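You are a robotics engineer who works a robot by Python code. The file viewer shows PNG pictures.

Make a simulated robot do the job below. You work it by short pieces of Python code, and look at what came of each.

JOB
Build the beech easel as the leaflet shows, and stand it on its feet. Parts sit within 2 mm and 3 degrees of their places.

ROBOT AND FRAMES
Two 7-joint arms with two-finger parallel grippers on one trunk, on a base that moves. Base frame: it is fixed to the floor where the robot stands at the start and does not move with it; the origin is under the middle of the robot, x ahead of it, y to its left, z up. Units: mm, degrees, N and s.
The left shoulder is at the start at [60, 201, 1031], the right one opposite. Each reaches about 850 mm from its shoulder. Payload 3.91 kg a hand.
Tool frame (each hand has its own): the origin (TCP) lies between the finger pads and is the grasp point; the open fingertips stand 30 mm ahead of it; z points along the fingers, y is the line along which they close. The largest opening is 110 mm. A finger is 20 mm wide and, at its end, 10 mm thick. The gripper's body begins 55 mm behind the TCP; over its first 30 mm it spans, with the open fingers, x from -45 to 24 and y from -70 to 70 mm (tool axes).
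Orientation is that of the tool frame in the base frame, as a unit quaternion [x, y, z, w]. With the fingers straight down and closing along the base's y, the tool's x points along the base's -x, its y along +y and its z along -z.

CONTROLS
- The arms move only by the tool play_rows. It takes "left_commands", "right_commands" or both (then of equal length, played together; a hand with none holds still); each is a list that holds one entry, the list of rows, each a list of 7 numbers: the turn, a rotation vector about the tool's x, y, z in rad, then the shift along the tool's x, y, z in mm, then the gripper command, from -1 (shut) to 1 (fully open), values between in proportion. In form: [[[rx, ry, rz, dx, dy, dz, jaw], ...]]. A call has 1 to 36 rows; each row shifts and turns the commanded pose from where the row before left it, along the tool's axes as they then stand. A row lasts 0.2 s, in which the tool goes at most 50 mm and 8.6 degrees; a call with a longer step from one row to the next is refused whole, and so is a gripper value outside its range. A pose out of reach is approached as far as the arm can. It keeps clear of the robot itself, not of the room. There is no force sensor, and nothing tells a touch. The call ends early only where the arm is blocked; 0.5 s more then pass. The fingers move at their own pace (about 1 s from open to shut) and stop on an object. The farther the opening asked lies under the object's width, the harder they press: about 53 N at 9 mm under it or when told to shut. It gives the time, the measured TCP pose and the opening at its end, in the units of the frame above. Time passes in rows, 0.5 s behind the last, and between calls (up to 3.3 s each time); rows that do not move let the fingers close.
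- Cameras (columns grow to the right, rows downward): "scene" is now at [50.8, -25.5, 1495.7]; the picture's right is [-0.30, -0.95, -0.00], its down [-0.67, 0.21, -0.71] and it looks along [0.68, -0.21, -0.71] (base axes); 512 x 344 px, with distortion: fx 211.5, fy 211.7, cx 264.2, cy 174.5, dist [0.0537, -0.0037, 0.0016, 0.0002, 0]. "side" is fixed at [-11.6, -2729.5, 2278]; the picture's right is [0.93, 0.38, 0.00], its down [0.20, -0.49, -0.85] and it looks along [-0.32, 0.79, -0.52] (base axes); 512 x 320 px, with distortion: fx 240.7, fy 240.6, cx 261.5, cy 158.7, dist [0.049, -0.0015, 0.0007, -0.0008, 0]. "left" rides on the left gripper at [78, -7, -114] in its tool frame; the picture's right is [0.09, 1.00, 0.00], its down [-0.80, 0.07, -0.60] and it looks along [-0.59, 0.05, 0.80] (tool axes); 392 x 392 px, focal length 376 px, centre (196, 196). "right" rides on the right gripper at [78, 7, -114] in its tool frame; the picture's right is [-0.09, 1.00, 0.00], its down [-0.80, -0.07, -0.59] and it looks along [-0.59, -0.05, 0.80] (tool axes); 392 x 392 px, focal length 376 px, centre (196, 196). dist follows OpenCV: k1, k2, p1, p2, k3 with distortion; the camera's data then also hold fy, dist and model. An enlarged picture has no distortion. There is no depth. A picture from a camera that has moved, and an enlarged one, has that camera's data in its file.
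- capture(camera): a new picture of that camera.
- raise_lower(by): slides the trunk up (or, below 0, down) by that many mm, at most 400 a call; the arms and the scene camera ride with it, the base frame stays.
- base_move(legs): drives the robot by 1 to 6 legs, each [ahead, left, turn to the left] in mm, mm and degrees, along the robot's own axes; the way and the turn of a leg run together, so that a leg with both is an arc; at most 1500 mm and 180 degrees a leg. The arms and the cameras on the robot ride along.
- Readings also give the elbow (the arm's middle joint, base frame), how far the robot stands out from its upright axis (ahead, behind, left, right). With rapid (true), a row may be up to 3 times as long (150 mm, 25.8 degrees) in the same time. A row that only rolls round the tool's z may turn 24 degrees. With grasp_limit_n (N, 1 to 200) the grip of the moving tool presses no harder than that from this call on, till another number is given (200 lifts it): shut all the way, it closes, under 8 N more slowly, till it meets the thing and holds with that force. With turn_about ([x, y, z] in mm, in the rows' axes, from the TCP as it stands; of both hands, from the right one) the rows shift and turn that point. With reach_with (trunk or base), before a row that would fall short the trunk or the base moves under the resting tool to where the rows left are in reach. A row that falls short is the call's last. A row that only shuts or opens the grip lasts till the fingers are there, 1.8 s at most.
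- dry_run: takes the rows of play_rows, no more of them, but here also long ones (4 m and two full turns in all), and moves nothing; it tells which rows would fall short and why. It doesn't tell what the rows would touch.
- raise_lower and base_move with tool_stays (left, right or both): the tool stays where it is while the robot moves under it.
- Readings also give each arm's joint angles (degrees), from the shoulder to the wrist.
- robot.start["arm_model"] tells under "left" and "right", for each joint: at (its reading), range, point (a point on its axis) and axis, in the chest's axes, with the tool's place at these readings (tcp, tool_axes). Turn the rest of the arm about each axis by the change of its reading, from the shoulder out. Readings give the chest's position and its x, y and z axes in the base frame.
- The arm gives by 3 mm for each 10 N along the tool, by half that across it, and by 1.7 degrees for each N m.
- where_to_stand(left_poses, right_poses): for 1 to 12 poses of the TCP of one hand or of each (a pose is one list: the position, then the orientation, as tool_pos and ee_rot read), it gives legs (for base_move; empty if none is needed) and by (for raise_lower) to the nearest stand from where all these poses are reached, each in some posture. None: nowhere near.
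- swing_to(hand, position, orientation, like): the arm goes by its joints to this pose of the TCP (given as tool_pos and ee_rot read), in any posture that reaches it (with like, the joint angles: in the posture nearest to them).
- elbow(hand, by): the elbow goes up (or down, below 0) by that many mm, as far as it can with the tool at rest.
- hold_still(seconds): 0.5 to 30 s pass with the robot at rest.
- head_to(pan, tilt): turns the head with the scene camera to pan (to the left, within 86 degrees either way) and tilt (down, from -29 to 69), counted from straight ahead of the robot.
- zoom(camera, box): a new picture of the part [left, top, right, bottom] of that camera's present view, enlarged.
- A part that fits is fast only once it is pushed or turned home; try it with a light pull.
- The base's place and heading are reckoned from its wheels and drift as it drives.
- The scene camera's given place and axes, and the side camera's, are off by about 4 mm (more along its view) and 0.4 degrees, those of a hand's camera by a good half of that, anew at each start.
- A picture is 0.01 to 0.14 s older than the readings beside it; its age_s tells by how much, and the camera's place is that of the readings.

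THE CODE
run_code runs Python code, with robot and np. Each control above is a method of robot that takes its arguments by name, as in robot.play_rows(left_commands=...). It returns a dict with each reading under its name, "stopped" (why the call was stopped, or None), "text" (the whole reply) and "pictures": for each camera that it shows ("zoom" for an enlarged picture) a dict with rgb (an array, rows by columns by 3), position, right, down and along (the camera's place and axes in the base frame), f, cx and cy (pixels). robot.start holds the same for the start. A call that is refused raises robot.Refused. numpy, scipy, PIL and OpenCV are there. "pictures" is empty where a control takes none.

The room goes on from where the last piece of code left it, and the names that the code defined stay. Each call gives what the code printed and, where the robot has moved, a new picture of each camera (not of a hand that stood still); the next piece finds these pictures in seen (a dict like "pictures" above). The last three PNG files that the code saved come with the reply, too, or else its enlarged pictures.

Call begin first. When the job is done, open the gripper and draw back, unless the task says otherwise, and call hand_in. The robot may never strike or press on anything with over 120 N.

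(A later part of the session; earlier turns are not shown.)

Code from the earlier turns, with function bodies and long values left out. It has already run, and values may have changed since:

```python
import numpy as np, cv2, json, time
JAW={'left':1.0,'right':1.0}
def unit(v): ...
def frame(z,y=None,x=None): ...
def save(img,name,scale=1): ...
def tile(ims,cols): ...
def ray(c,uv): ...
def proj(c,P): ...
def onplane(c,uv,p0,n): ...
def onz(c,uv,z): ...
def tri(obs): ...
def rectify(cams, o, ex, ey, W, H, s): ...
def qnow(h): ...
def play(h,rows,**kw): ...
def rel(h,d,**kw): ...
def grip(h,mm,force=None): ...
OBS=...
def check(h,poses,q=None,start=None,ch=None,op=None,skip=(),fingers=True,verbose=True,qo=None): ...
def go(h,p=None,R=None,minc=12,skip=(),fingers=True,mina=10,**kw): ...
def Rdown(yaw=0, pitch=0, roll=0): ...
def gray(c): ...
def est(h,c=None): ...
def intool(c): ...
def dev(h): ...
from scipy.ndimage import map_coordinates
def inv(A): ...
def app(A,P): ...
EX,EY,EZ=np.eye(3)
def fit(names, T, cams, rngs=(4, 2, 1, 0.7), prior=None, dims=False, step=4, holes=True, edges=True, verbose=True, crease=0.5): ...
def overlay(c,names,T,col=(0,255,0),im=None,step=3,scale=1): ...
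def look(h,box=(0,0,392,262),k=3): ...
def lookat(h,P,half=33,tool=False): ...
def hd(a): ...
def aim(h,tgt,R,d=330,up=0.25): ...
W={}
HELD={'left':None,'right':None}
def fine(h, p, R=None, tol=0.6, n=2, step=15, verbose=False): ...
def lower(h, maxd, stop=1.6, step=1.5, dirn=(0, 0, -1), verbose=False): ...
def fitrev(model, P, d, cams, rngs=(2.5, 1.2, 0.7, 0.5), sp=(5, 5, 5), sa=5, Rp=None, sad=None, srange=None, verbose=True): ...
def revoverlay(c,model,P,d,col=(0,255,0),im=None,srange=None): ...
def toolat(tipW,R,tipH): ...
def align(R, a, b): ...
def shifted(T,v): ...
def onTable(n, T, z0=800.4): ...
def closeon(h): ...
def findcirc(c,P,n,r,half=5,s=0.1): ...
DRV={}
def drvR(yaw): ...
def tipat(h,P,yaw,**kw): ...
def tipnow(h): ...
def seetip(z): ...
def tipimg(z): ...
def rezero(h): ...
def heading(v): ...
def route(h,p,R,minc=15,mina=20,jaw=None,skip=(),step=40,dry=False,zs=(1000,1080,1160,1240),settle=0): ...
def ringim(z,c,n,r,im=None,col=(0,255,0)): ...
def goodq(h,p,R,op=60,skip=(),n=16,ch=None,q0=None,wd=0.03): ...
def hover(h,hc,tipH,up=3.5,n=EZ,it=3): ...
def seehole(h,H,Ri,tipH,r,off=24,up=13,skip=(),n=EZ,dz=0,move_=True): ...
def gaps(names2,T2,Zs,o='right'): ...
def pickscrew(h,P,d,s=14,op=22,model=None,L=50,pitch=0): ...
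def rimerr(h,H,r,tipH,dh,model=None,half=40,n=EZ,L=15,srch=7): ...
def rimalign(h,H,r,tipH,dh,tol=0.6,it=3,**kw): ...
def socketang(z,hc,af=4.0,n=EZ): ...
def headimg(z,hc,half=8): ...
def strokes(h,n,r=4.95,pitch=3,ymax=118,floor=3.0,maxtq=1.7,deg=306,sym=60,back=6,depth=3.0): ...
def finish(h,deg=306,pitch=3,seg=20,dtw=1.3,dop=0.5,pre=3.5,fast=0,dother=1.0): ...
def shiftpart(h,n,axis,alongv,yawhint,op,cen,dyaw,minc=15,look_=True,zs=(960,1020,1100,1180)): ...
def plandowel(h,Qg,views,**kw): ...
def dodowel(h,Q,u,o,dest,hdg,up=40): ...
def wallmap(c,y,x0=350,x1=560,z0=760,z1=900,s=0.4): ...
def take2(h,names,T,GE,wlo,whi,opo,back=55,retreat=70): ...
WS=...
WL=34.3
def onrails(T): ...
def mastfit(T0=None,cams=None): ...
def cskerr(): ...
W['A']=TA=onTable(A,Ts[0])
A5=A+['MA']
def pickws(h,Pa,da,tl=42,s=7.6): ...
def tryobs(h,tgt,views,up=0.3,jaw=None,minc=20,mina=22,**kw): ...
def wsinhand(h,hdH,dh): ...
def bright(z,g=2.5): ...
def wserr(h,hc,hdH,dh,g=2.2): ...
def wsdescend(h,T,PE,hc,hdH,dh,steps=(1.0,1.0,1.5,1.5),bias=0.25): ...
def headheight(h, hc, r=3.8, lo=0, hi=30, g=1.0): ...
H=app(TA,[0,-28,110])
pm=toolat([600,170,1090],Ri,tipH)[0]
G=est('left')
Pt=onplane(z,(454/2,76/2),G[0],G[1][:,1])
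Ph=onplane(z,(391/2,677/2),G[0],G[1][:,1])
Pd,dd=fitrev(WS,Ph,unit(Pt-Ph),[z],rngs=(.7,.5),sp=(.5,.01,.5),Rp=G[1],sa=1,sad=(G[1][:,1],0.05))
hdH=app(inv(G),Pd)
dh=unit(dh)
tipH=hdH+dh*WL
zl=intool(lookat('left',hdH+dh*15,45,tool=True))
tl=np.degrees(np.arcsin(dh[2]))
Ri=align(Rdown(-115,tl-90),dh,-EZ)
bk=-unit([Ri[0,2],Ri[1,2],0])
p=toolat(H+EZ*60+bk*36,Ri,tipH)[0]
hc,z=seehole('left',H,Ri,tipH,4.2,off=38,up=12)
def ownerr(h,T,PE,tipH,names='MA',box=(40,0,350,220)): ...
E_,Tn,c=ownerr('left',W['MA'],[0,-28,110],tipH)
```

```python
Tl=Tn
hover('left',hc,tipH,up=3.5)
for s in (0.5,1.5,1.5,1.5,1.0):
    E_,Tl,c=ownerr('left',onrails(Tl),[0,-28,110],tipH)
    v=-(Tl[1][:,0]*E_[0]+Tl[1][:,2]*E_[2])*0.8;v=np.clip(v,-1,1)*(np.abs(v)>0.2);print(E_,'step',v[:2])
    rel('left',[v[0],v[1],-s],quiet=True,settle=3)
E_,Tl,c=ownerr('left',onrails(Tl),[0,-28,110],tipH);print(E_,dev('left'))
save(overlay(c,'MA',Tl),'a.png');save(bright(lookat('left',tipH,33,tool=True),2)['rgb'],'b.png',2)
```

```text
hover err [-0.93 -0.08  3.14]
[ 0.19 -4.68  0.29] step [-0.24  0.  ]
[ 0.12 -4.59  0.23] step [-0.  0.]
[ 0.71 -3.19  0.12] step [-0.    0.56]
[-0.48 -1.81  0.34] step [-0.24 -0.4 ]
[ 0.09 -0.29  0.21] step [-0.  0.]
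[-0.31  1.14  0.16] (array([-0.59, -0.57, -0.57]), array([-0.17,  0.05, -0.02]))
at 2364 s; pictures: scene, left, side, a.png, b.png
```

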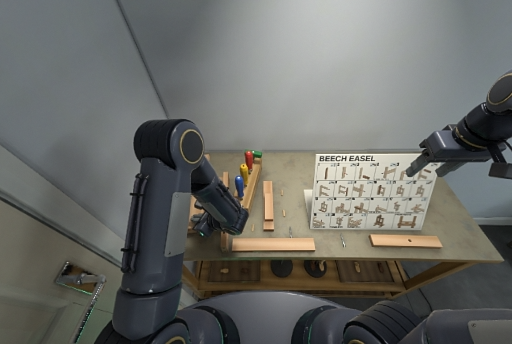

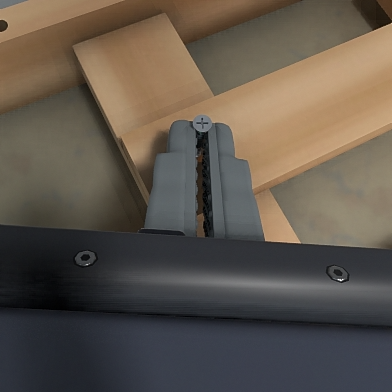

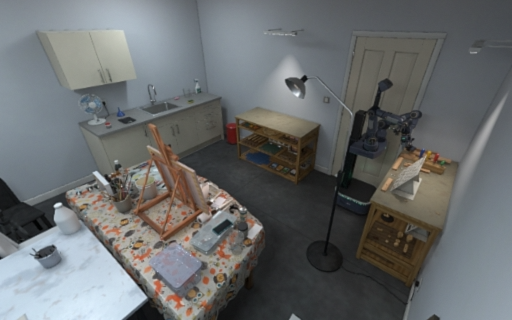

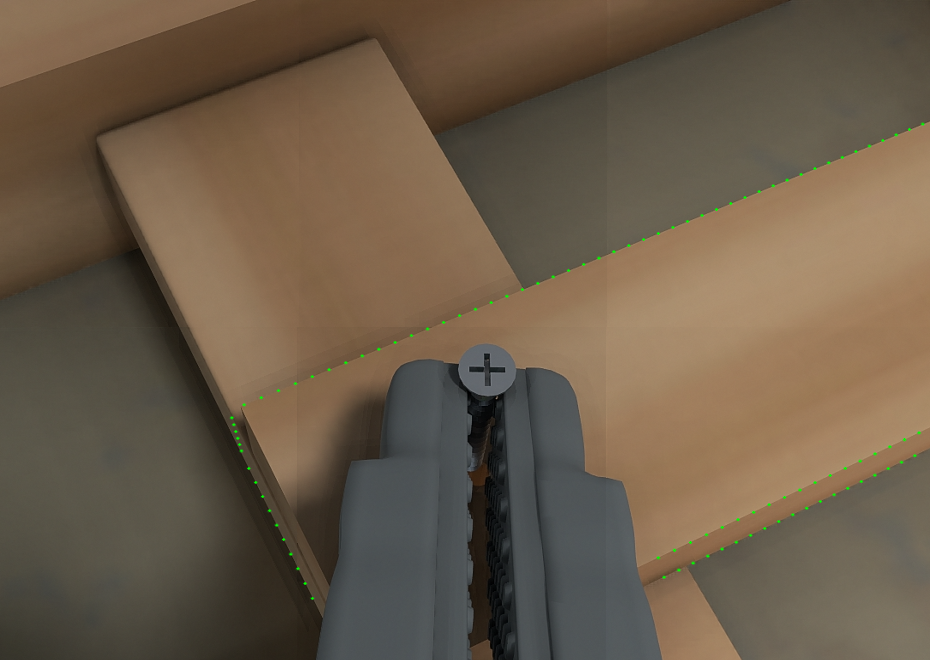

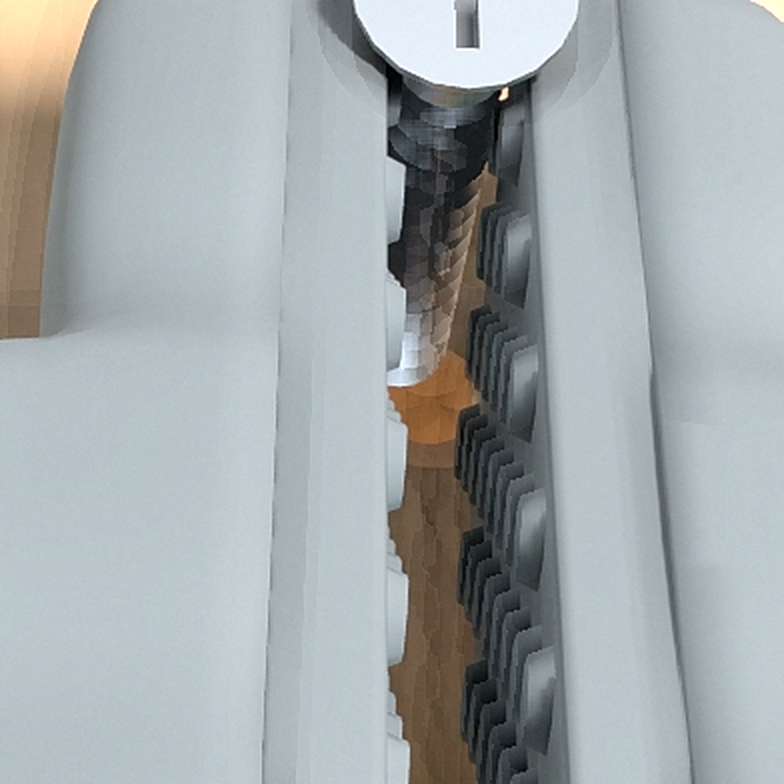

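```python
rel('left',Tl[1][:,2]*1.9,quiet=True,settle=3)
Tl2=shifted(Tl,Tl[1][:,2]*1.9)
c=look('left',(40,0,350,220),3)
Tn=fit(['MA','LR'],onTable(A5,Tl2),[c],rngs=(1.2,.7,.5),prior=[2,2,.5,.1,.1,.3],holes=False,step=2)
print(app(inv(Tn),app(c['tool'],tipH))-[0,-28,110])
z=bright(lookat('left',tipH,33,tool=True),2)
im=ringim(z,app(Tn,[0,-25.9,110]),EZ,2.15);cv2.circle(im,tuple(proj(intool(z),tipH).round().astype(int).tolist()),2,(255,0,0),-1)
save(overlay(c,['MA','LR'],Tn),'a.png');save(im,'b.png',2)
```

```text
fit ['MA', 'LR'] d [-0.81  0.2  -1.18 -0.18 -0.01  0.14] sd [0.04 0.09 0.2  0.05 0.06 0.03] n 281 med 0.04 inl 0.98 
[-0.05  1.35  1.08]
at 2365 s; pictures: scene, side, a.png, b.png
```

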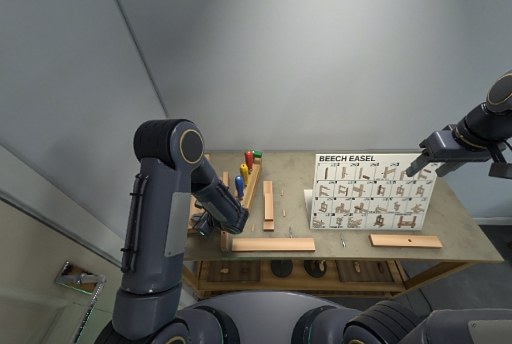

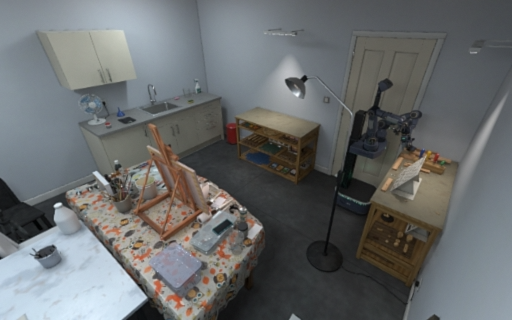

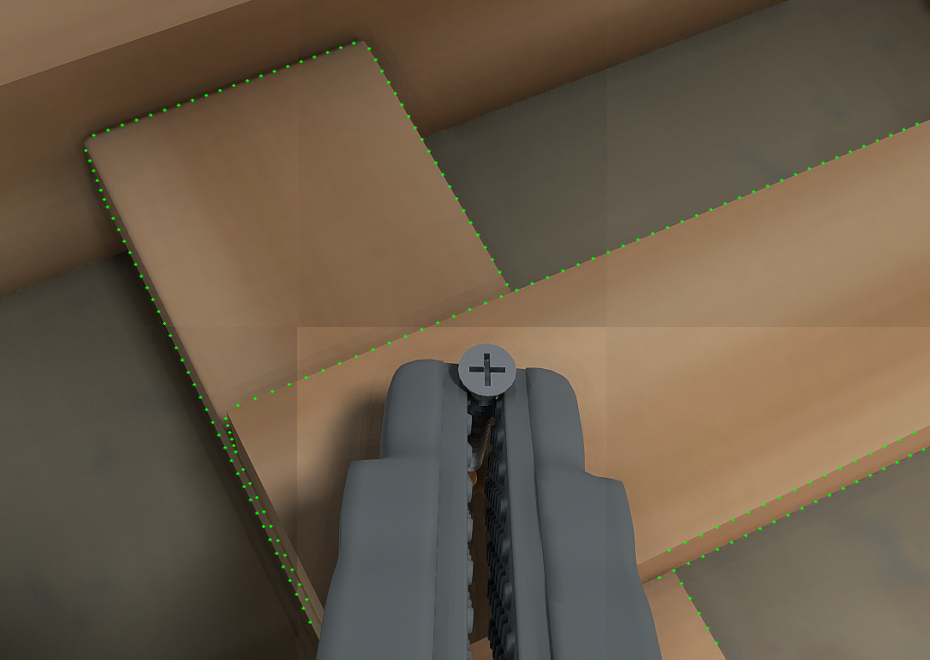

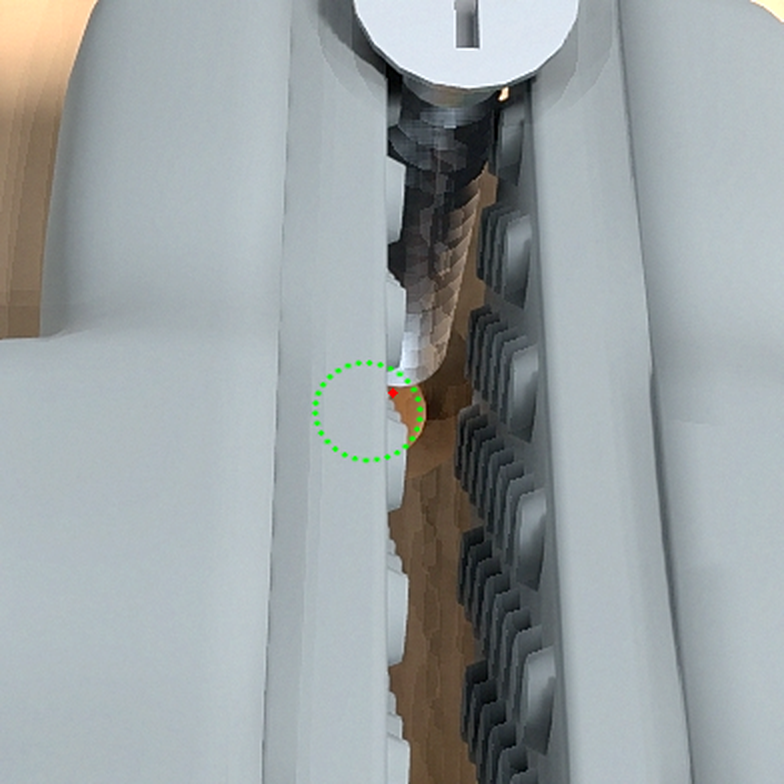

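```python
def own2():
    global Tn
    c=look('left',(40,0,350,220),3)
    Tn=fit(['MA','LR'],Tn,[c],rngs=(1.5,.7,.5),prior=[2,2,.5,.1,.1,.3],holes=False,step=2,verbose=False)
    return app(inv(Tn),app(c['tool'],tipH))-[0,-28,110]-[0,0,0.15]
E_=own2()
for s in (0,0,0.7,0.8,1.0):
    v=-(Tn[1][:,0]*E_[0]+Tn[1][:,2]*E_[2])*0.7;v=np.clip(v,-.7,.7)*(np.abs(v)>0.2)
    rel('left',[v[0],v[1],-s],quiet=True,settle=3);E_=own2();print('step',v[:2],E_)
z=bright(lookat('left',tipH,33,tool=True),2)
im=ringim(z,app(Tn,[0,-25.9,110]),EZ,2.15);cv2.circle(im,tuple(proj(intool(z),tipH).round().astype(int).tolist()),2,(255,0,0),-1);save(im,'a.png',2)
```

```text
step [-0.62 -0.  ] [-0.56  1.92 -0.4 ]
step [ 0.31 -0.36] [0.16 2.45 0.48]
step [-0.35  0.  ] [0.14 2.41 0.46]
step [-0.33  0.  ] [0.43 3.34 0.32]
step [-0.25  0.28] [-0.07  3.79 -0.82]
at 2369 s; pictures: scene, side, a.png
```

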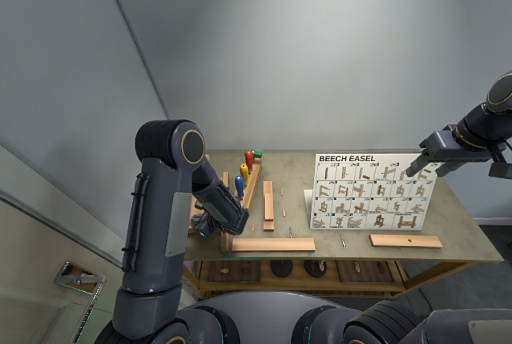

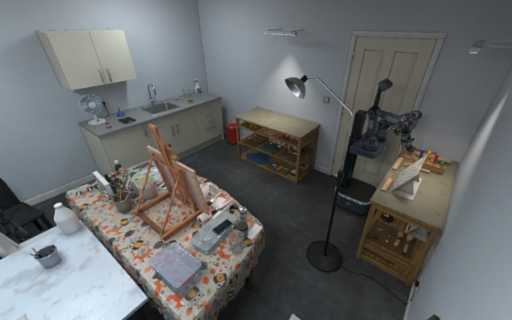

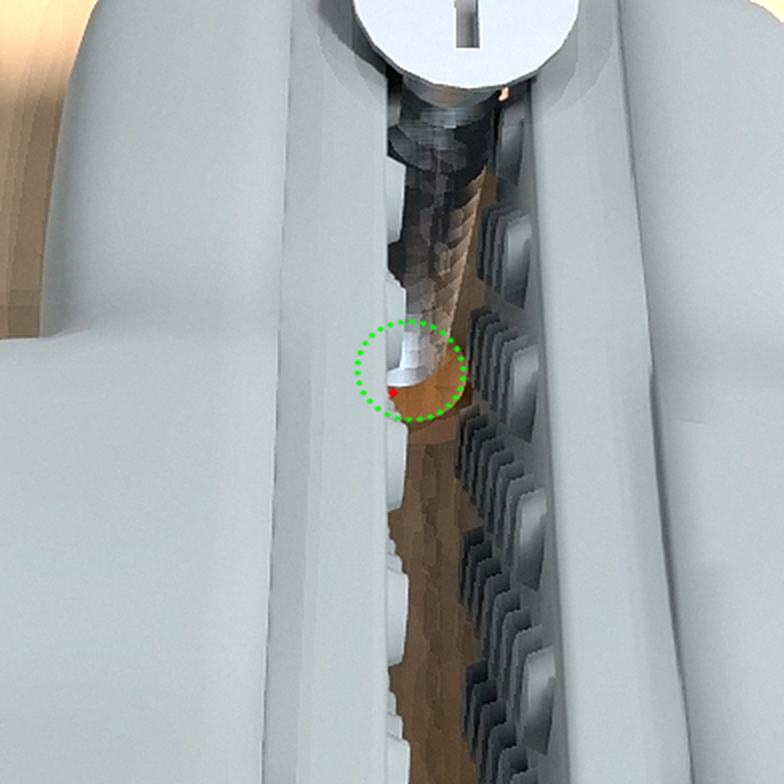

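```python
for s in (0.5,1.0):
    v=-(Tn[1][:,0]*E_[0]+Tn[1][:,2]*E_[2])*0.7;v=np.clip(v,-.6,.6)*(np.abs(v)>0.25)
    rel('left',[v[0],v[1],-s],quiet=True,settle=3);E_=own2();print('step',v[:2],E_)
rel('left',[0,0,-(8.5-E_[1])],step=1.5,quiet=True,settle=3);E_=own2();print(E_,dev('left'))
z1=bright(lookat('left',tipH-dh*15,40,tool=True),1.5)
grip('left',16);play('left',[[0,0,0,0,0,0,JAW['left']]]*2)
z2=bright(lookat('left',tipH-dh*15,40,tool=True),1.5);save(tile([z1,z2],2),'a.png',1.5)
```

```text
step [0.58 0.  ] [-0.37  4.32  0.19]
step [-0.   -0.27] [0.25 5.73 0.02]
[ 0.24  8.7  -0.13] (array([-0.4 ,  0.18, -0.96]), array([-0.13,  0.04, -0.02]))
left opening 16.3
at 2373 s; pictures: scene, left, side, a.png
```

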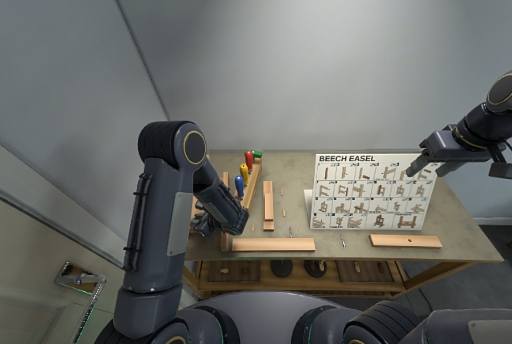

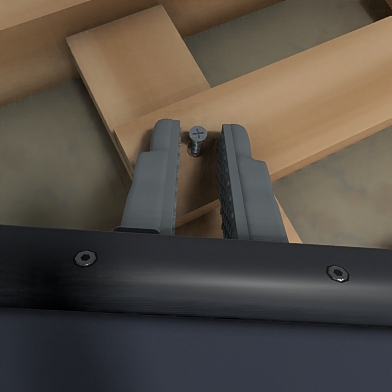

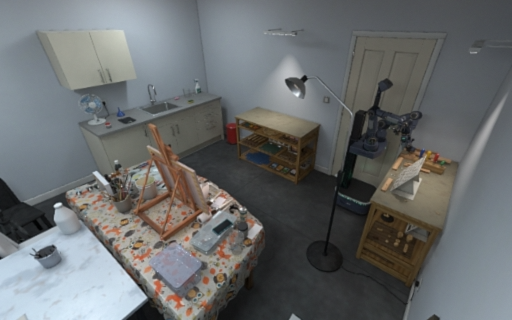

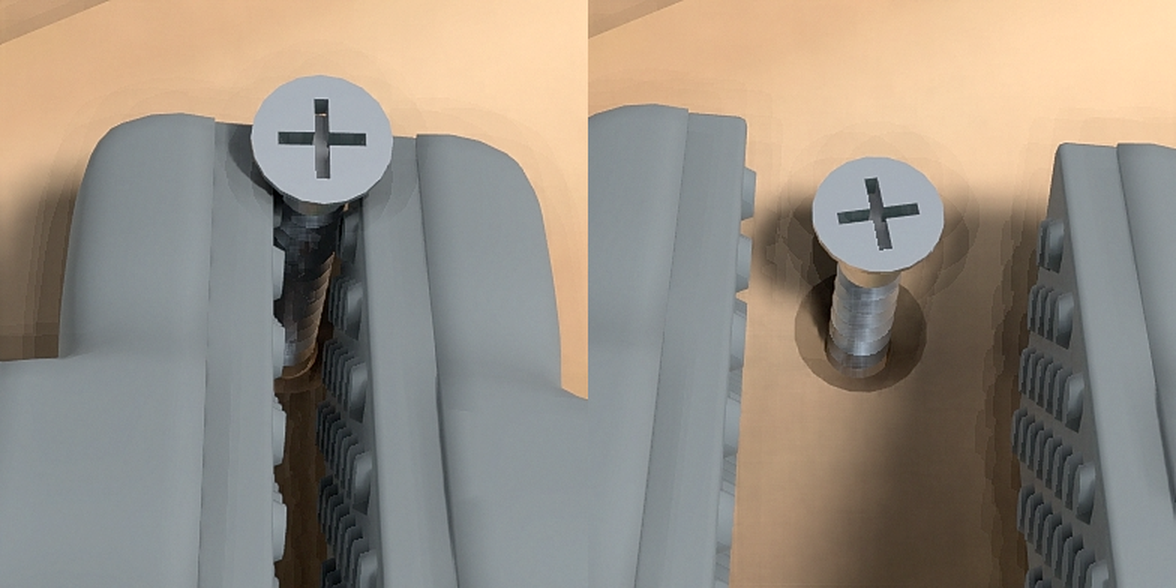

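```python
rel('left',bk*14+EZ*22,step=8,quiet=True);rel('left',bk*14+EZ*10,quiet=True,settle=2)
z=lookat('left',H,45);hr,_,q=findcirc(dict(z,occ=[]),H,EZ,4.2,half=4);b,z=headheight('left',hr);print(hr,q,b)
im0=ringim(z,hr+EZ*b[1]+b[2],EZ,3.8)
OBS['s110']=(app(TA,[0,-35,110]),np.eye(3),np.array([4,4,7.]))
rel('left',[0,0,60],quiet=True)
Yt=np.array([755.7,215.5,995]);zs_=[]
for yaw in (-45,25):
    R=Rdown(yaw,0);route('left',aim('left',Yt,R,230,0.3),R,jaw=60,minc=20,zs=(1100,1160),settle=2);rezero('left')
    z=lookat('left',Yt,45);zs_.append(z)
print(qnow('left'));save(tile([im0]+zs_,3),'a.png',1.3)
```

```text
[607.92 399.79 856.4 ] 0.9166666666666666 (np.float64(0.3442486423799102), np.float64(15.75), array([-0.13,  0.07,  0.  ]))
[-20.4  47.3  -2.4  61.1 -17.8  78.8  48.5]
at 2382 s; pictures: scene, left, side, a.png
```

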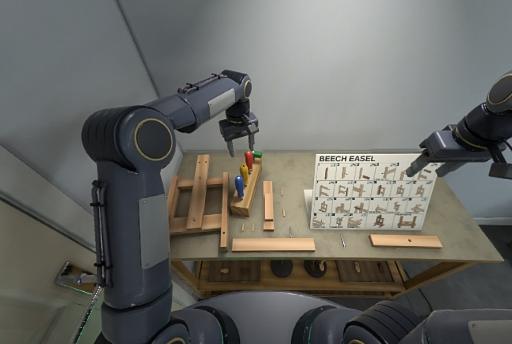

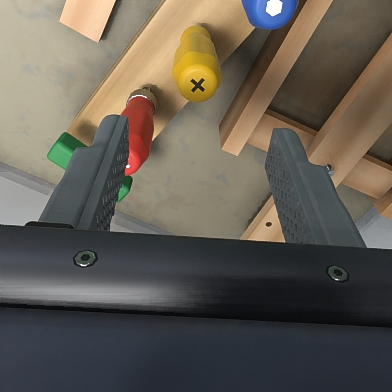

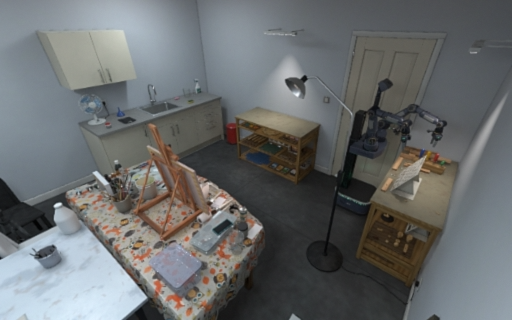

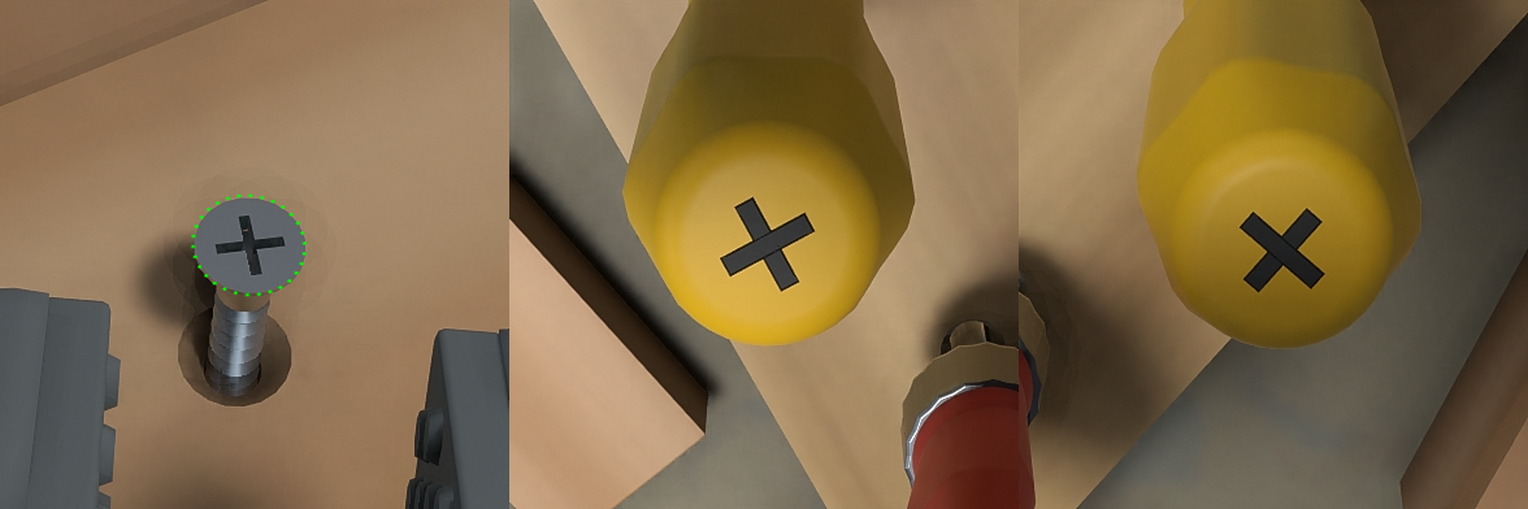

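```python
Yt,res=tri([(zs_[0],((767-510)/1.3,244/1.3)),(zs_[1],((1282-1020)/1.3,250/1.3))]);print(Yt,res)
ims=[rectify([z],Yt+[25,25,dz],[0,-1,0],[-1,0,0],400,400,0.125) for z in zs_ for dz in (0,)]
a=onz(zs_[0],((745-510)/1.3,203/1.3),Yt[2]);b_=onz(zs_[0],((789-510)/1.3,286/1.3),Yt[2]);print('cross',heading(b_-a)%90)
save(tile(ims,2),'a.png')
tryobs('right',H+[0,0,8],[(75,28,300),(70,32,300),(60,35,300)],up=0.35,jaw=80)
z=lookat('right',H+[0,0,8],33);hr,_,q=findcirc(dict(bright(z,1.6),occ=[]),H,EZ,4.2,half=5);b,z=headheight('right',hr);print(hr,q,b)
save(ringim(bright(z,1.6),hr+EZ*b[1]+b[2],EZ,3.8,ringim(bright(z,1.6),hr,EZ,4.2)),'b.png',2)
```

```text
[755.33 215.9  994.8 ] [0.06 0.06]
cross 77.65671163552389
view 75 28 300 [-14.5  47.9  22.1 114.1  24.3  -0.7 -75. ]
[607.82 399.47 856.4 ] 0.8958333333333334 (np.float64(0.36205379970029133), np.float64(14.0), array([ 0.29, -0.09, -0.  ]))
at 2386 s; pictures: scene, right, side, a.png, b.png
```

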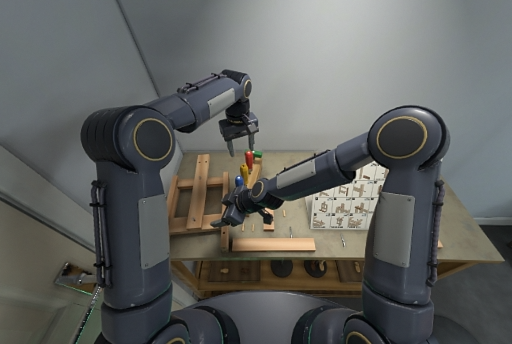

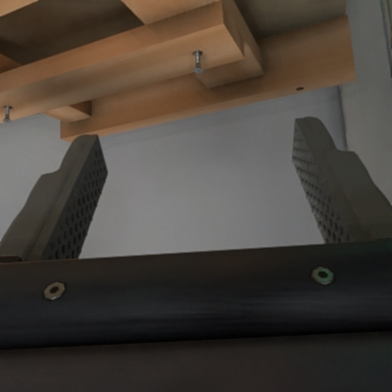

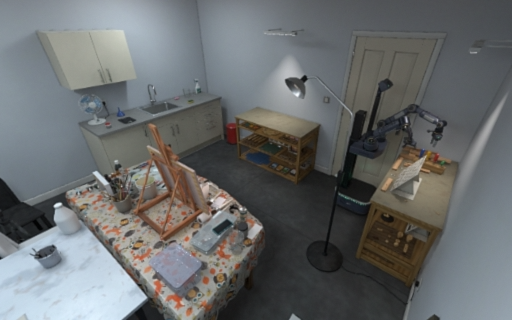

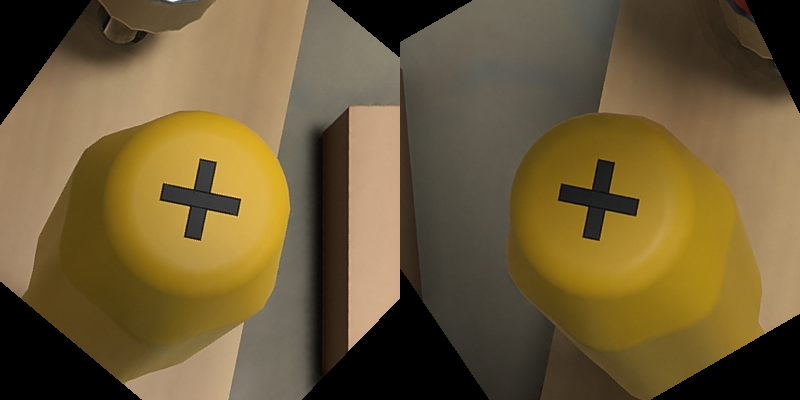

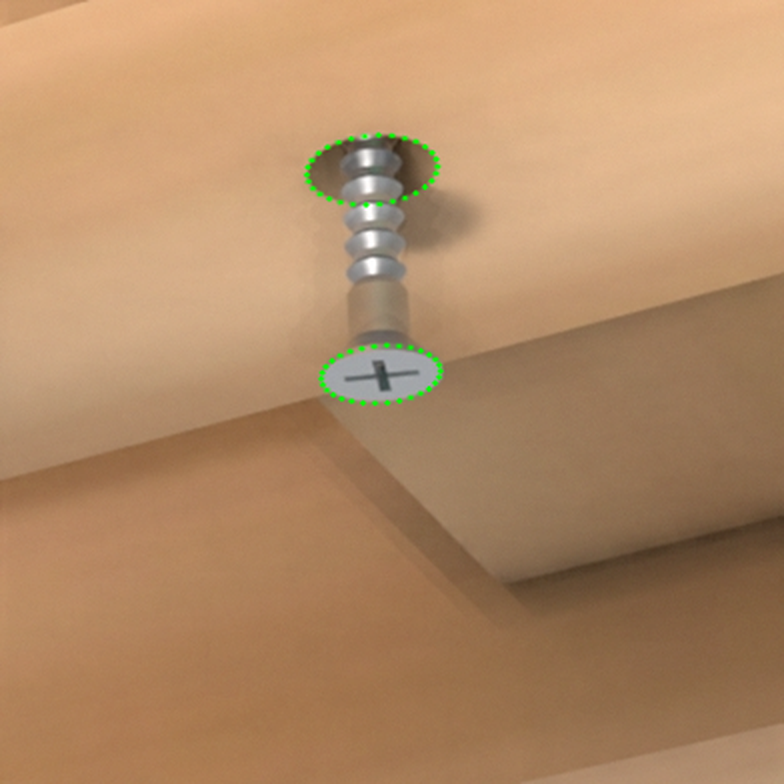

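```python
route('right',[520,-150,1120],Rdown(30,10),minc=25,jaw=60)
R=Rdown(-12,0);p=Yt-[0,0,30]
route('left',p+[0,0,85],R,jaw=52,minc=12,zs=(1100,1160),settle=1);rezero('left')
fine('left',p+[0,0,68],R)
z=lookat('left',Yt,45);im=z['rgb'].copy();cv2.circle(im,tuple(proj(z,Yt).round().astype(int).tolist()),2,(0,255,0),-1)
rel('left',[0,0,-68],step=12,settle=1,quiet=True);print(dev('left'))
w=closeon('left');print(dev('left'));Gd=est('left')
z2=lookat('left',[0,0,60],60,tool=True);save(tile([im,z2],2),'a.png',1.5)
```

```text
(array([-0.35, -0.11, -0.17]), array([ 0.28, -0.13,  0.13]))
left opening 27.3
left opening 26.7
(array([0.6 , 0.07, 0.42]), array([-0.18, -0.28,  0.2 ]))
at 2401 s; pictures: scene, right, left, side, a.png
```

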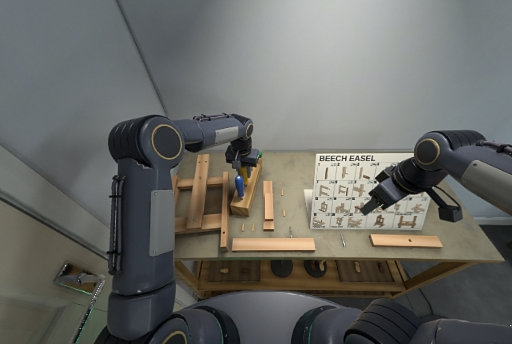

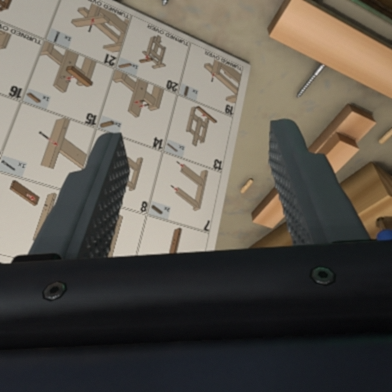

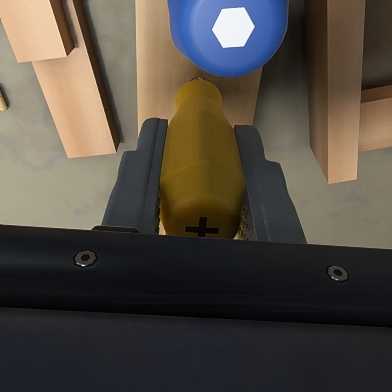

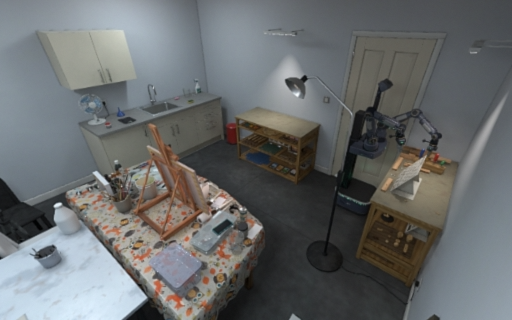

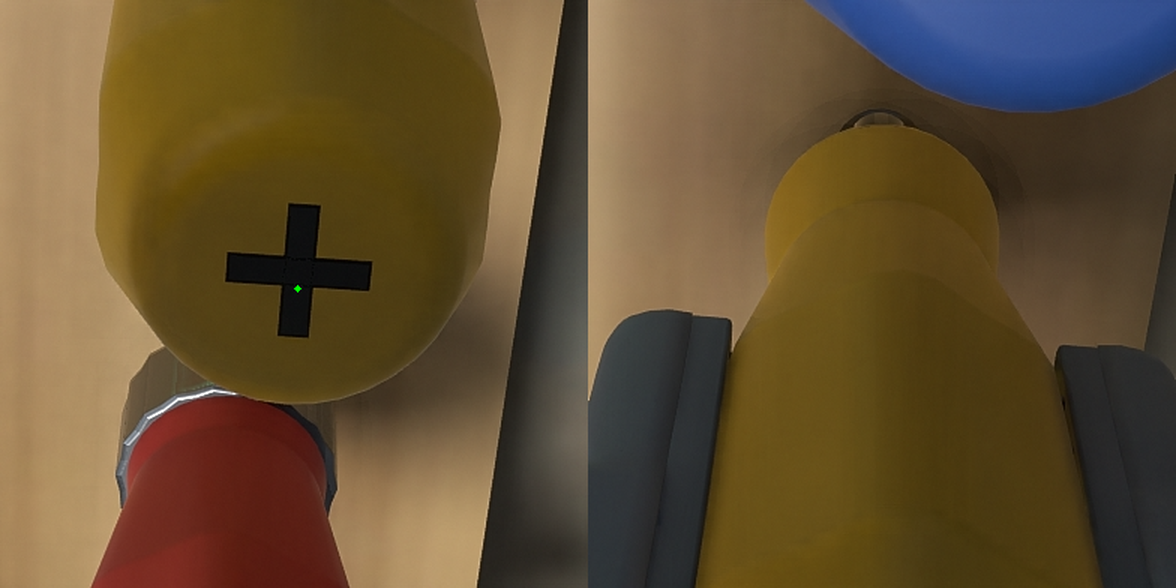

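```python
rel('left',[0,0,20],step=6,quiet=True);print(dev('left'));rel('left',[0,0,65],step=15,quiet=True,settle=1);print(dev('left'))
zb=lookat('left',[757,215,871],40);YH,_,q=findcirc(dict(zb,occ=[]),[757,215,871],EZ,5.4,half=6);print('block hole',YH,q)
HELD['left']=('DRV',(np.zeros(3),np.eye(3)))
rel('left',[0,0,60],quiet=True)
go('left',[660,330,1130],Rdown(0,0),skip=('tools',),quiet=True,settle=2,minc=5);rezero('left')
z1=lookat('left',[0,0,150],33,tool=True)
tryobs('right',app(est('left'),[0,0,150]),[(70,12,260),(60,15,270),(50,20,280)],up=0.35,jaw=80)
z2=lookat('right',app(est('left'),[0,0,150]),33);save(tile([z1,bright(z2,1.5)],2),'a.png',2)
```

```text
(array([-0.2 , -0.72,  0.58]), array([-0.2 , -0.37,  0.27]))
(array([-0.07, -1.43,  0.67]), array([-0.15, -0.26,  0.18]))
block hole [756.33 215.35 871.  ] 1.0
view 70 12 260 [ -17.9   36.6    3.4  117.2  103.5   26.7 -151.2]
at 2409 s; pictures: scene, right, left, side, a.png
```

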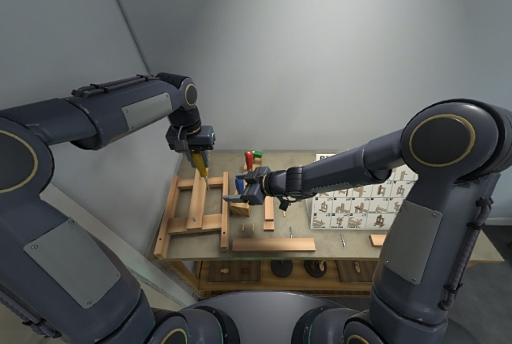

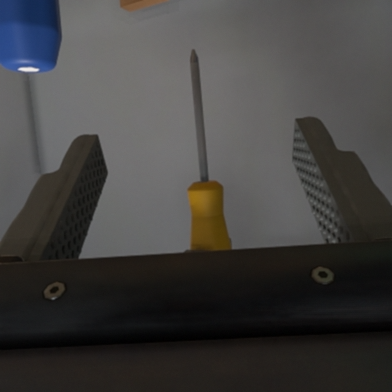

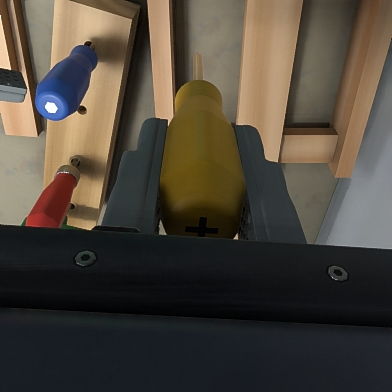

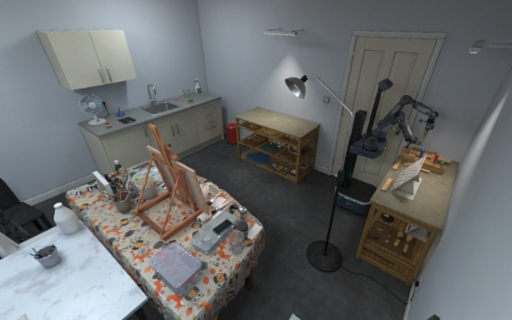

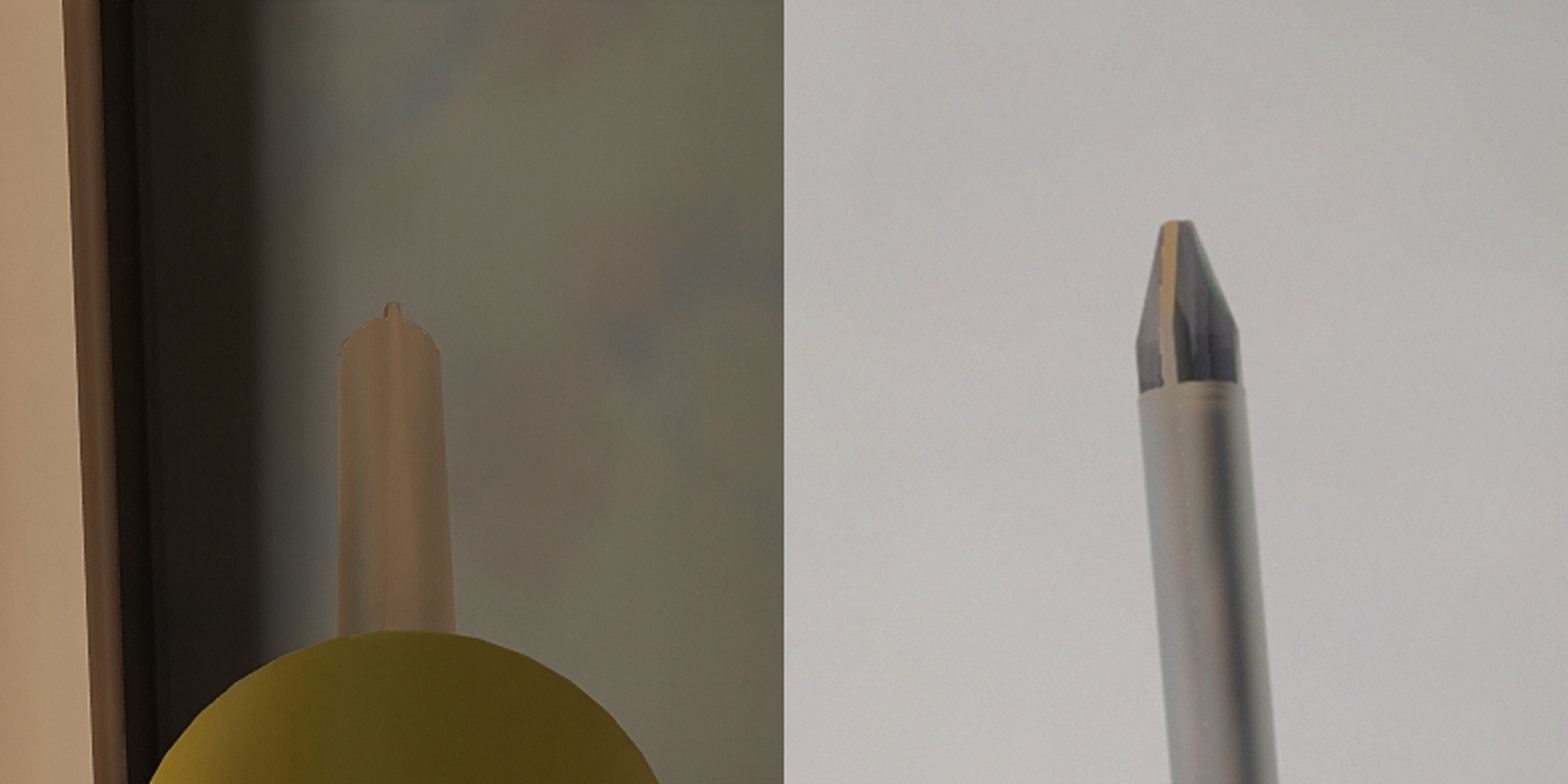

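```python
G=est('left')
def phoutline(c,tip,ax,r=3.0,L0=9.8,L=34):
    F=frame(ax,x=EX);t=np.linspace(0,2*np.pi,48,endpoint=False);ring=np.c_[np.cos(t),np.sin(t),0*t]*r
    V=np.vstack([ring+[0,0,-L0],ring+[0,0,-L]])@F.T+tip;hl=cv2.convexHull(proj(c,V).astype(np.float32),returnPoints=False).ravel();P=[];D=[];Wt=[]
    for i,j in zip(hl,np.roll(hl,-1)):
        if i>=48 and j>=48:continue
        arc=i<48 and j<48
        for k in ([.5] if arc else np.linspace(.05,.95,14)):P.append(V[i]+(V[j]-V[i])*k);D.append(unit(V[j]-V[i]));Wt.append(1.0 if arc else 0.7)
    for y in (-.25,0,.25): P.append(F@np.array([2.9,y,-6.9])+tip);D.append(F[:,1]);Wt.append(1.5)
    return np.array(P),np.array(D),np.array(Wt)
# tip: height from the right camera, sideways place from the hand's own
o_,d_=ray(z2,((1176-784)/2,221/2));Ti=inv(G);o_=app(Ti,o_);d_=Ti[1]@d_
s_=-(o_[:2]@d_[:2])/(d_[:2]@d_[:2]);print('right camera',o_+s_*d_)
DRV.update(tip=np.array([0,0,(o_+s_*d_)[2]]),outline=phoutline);DRV['ax']=unit(DRV['tip'])
for i in range(2):
    tp,sc=seetip(z1);DRV.update(tip=tp,ax=unit(tp));print(tp,sc)
im=bright(z2,1.5)['rgb'];cv2.circle(im,tuple(proj(z2,app(G,tp)).round().astype(int).tolist()),2,(255,0,0),-1)
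save(tile([cv2.resize(tipimg(z1),(392,392)),im],2),'a.png',2)
```

```text
right camera [  0.54   0.22 159.04]
[  1.46  -0.22 159.04] 0.3092037821273554
[  1.54  -0.2  159.04] 0.30714794117788236
at 2409 s; pictures: a.png
```

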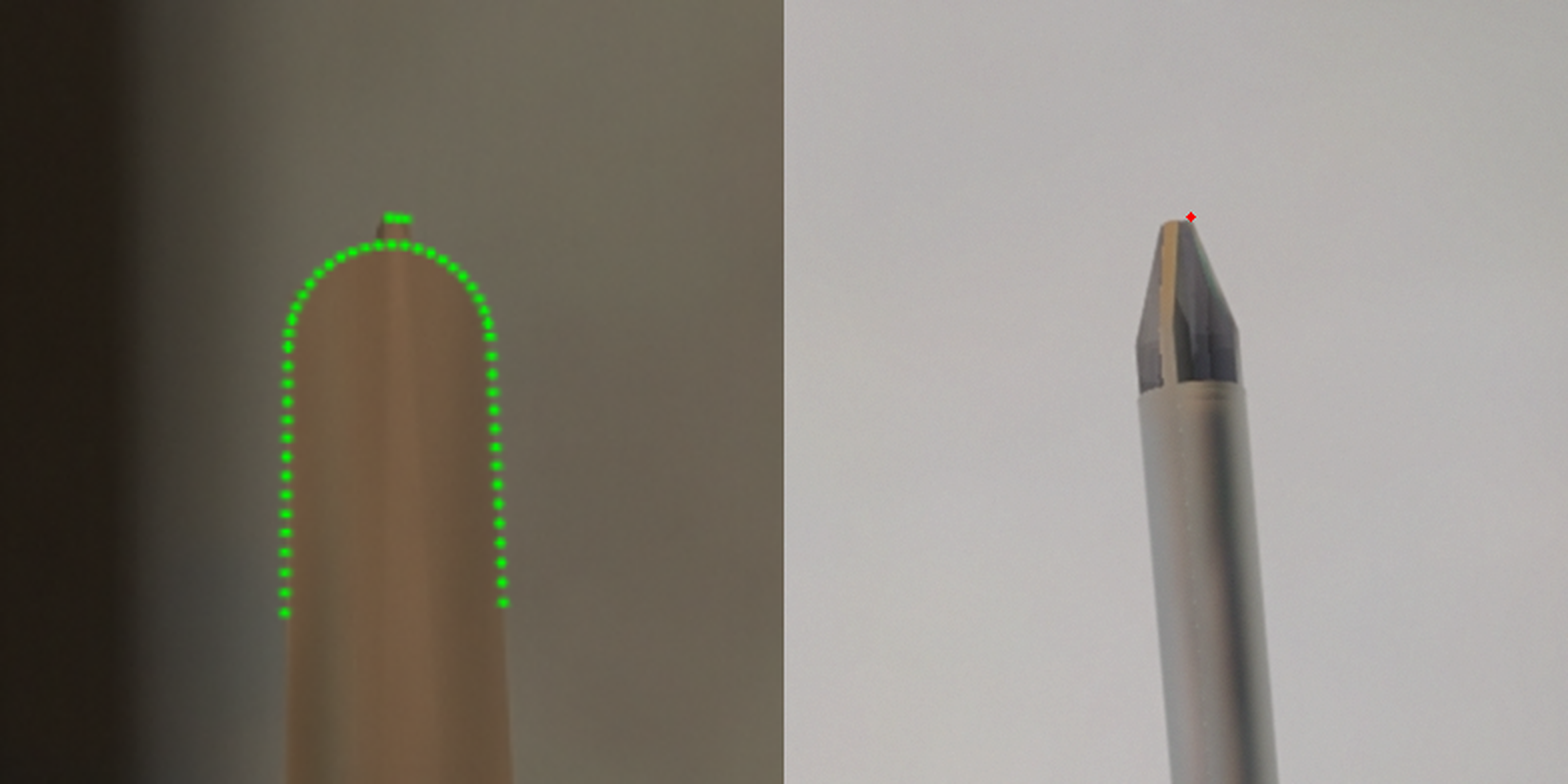

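```python
def holddown(h,P,az,pitch,give=6,skip=(),zs=(1000,1080,1160)):
    R=Rdown(az,pitch);cx=10*np.sign(pitch) if abs(pitch)>3 else 0;p=np.array(P,float)-R@np.array([cx,0,30.])
    route(h,p+[0,0,40],R,jaw=0,minc=15,skip=skip,settle=2,zs=zs);rezero(h)
    fine(h,p+[0,0,4],R);t,g=lower(h,10,stop=1.5,step=1.5);print('touch at',est(h)[0][2]-p[2])
    t_=np.radians(pitch);k=0.15*np.sin(t_)*np.cos(t_)/(0.3*np.cos(t_)**2+0.15*np.sin(t_)**2)
    rel(h,(hd(az)*k-EZ)*(give-g),step=2,quiet=True,settle=2);print(dev(h))
go('left',[680,400,1130],skip=('tools',),quiet=True,minc=5)
holddown('right',app(TA,[110,-28,22]),58,42,give=6)
DRV['yaw']=0;tipat('left',app(TA,[0,-28-25,150]),0,settle=1);rezero('left');tipat('left',app(TA,[0,-28-4,150]),0,step=6,settle=1)
t,g=lower('left',9,stop=1.5,step=1);print('tip z at touch',tipnow('left')[2],g)
rel('left',[0,0,30],step=8,quiet=True)
```

```text
touch at -0.7124107523375187
right cmd [522.14 272.24 879.21] err [-0.17 -3.32  5.13] ang [ 0.37 -0.    0.18] open 0.4
(array([-0.17, -3.32,  5.13]), array([ 0.37, -0.  ,  0.18]))
tip z at touch 856.4946283825014 2.3293570647887236
at 2426 s; pictures: scene, right, left, side
```

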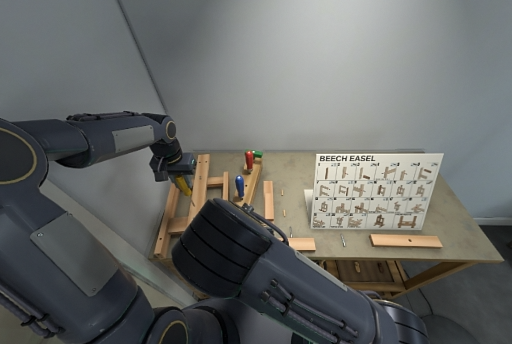

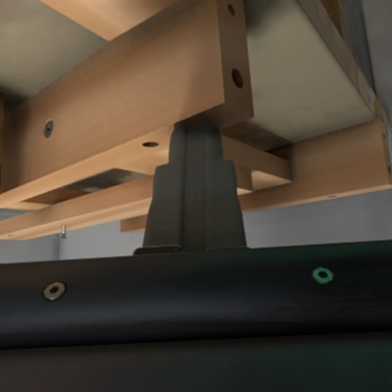

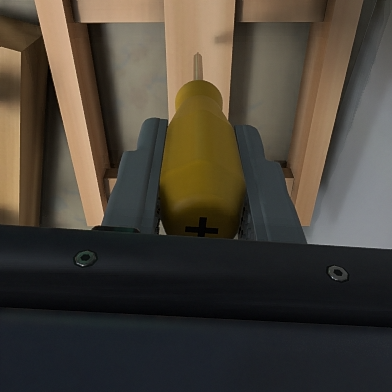

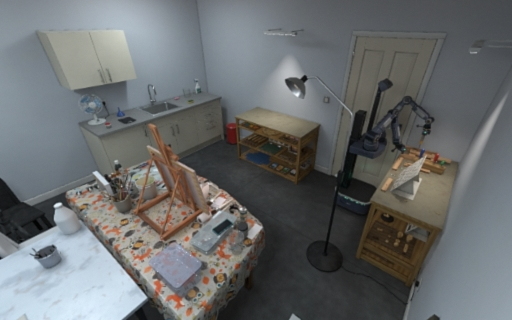

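```python
rel('right',[0,-1.5,0],quiet=True)
def crossang(z,hc):
    im=gray(rectify([z],hc+[4,4,0],[0,-1,0],[-1,0,0],160,160,0.05));an=np.arange(0,360,2.);rs=np.arange(0.9,2.1,0.1)
    X=80-np.outer(np.sin(np.radians(an)),rs)/0.05;Y=80-np.outer(np.cos(np.radians(an)),rs)/0.05
    v=np.log(map_coordinates(im,[Y-.5,X-.5],order=1)+5).mean(1);v=np.median(v)-v
    f=(v*np.exp(4j*np.radians(an))).mean();return np.degrees(np.angle(f))/4%90,abs(f)
ZS=856.4;HD=app(TA,[0,-28-14,110])
for Z in (110,310):
    check('left',[(app(TA,[0,-60,Z])-drvR(y)@DRV['tip'],drvR(y)) for y in (0,75,150,75,0,-80,-156)],skip=('s110','s310','a_MA'))
tipat('left',HD+[0,0,28],0,step=10);tipat('left',HD+[0,0,28],120,astep=8,settle=2);rezero('left');DRV['yaw']=120
z=lookat('left',HD,33);hc,rr,q=findcirc(z,HD,EZ,3.8,half=4);print(hc-HD,q,crossang(z,hc),qnow('left'))
save(tile([ringim(z,hc,EZ,3.8),headimg(z,hc)],2),'a.png',1.5)
```

```text
right cmd [522.14 270.74 879.21] err [ 0.69 -2.19  5.2 ] ang [ 0.41 -0.03  0.11] open 0.4
chk [ 607.  398. 1047.] ikerr 0.0 clear 47 a_LR:held arm 92 [ -1.  19.  -3. 105. -23.  57.  11.]
chk [ 607.  398. 1047.] ikerr 0.1 clear 49 a_LR:held arm 83 [-11.  19. -15. 105. -19.  57.  83.]
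chk [ 607.  398. 1047.] ikerr 0.1 clear 49 a_LR:held arm 70 [-22.  21. -29. 104. -12.  56. 152.]
chk [ 607.  398. 1047.] ikerr 0.1 clear 49 a_LR:held arm 72 [-11.  19. -15. 105. -19.  57.  83.]
chk [ 607.  398. 1047.] ikerr 0.1 clear 49 a_LR:held arm 84 [ -1.  19.  -2. 105. -23.  57.  12.]
chk [ 607.  398. 1047.] ikerr 0.1 clear 33 leftwall:85 arm 94 [ 10.  19.  11. 105. -27.  59. -65.]
chk [ 607.  398. 1047.] ikerr 0.1 clear 15 leftwall:85 arm 103 [  20.   20.   23.  104.  -32.   62. -137.]
chk [ 806.  416. 1047.] ikerr 0.0 clear 48 a_TR:held arm 85 [  2.  50.  -1.  51. -20.  78.   1.]
chk [ 806.  416. 1047.] ikerr 0.1 clear 49 a_TR:held arm 75 [ -4.  52. -15.  50.  -9.  77.  72.]
chk [ 806.  416. 1047.] ikerr 0.1 clear 49 a_TR:held arm 62 [ -9.  54. -29.  49.   3.  78. 141.]
chk [ 806.  416. 1047.] ikerr 0.1 clear 49 a_TR:held arm 63 [ -4.  52. -15.  50.  -9.  77.  72.]
chk [ 806.  416. 1047.] ikerr 0.1 clear 49 a_TR:held arm 76 [  2.  50.  -1.  51. -20.  78.   2.]
chk [ 806.  416. 1047.] ikerr 0.1 clear 43 leftwall:71 arm 86 [  8.  51.  13.  50. -30.  80. -74.]
chk [ 806.  416. 1047.] ikerr 0.1 clear 36 leftwall:85 arm 95 [  13.   53.   25.   49.  -40.   84. -147.]
[2.08 1.51 0.  ] 1.0 (np.float64(76.05542301780139), np.float64(0.1823611484354463)) [-16.2  18.8 -20.7 103.8 -16.1  58.6 125.6]
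at 2432 s; pictures: scene, left, side, a.png
```

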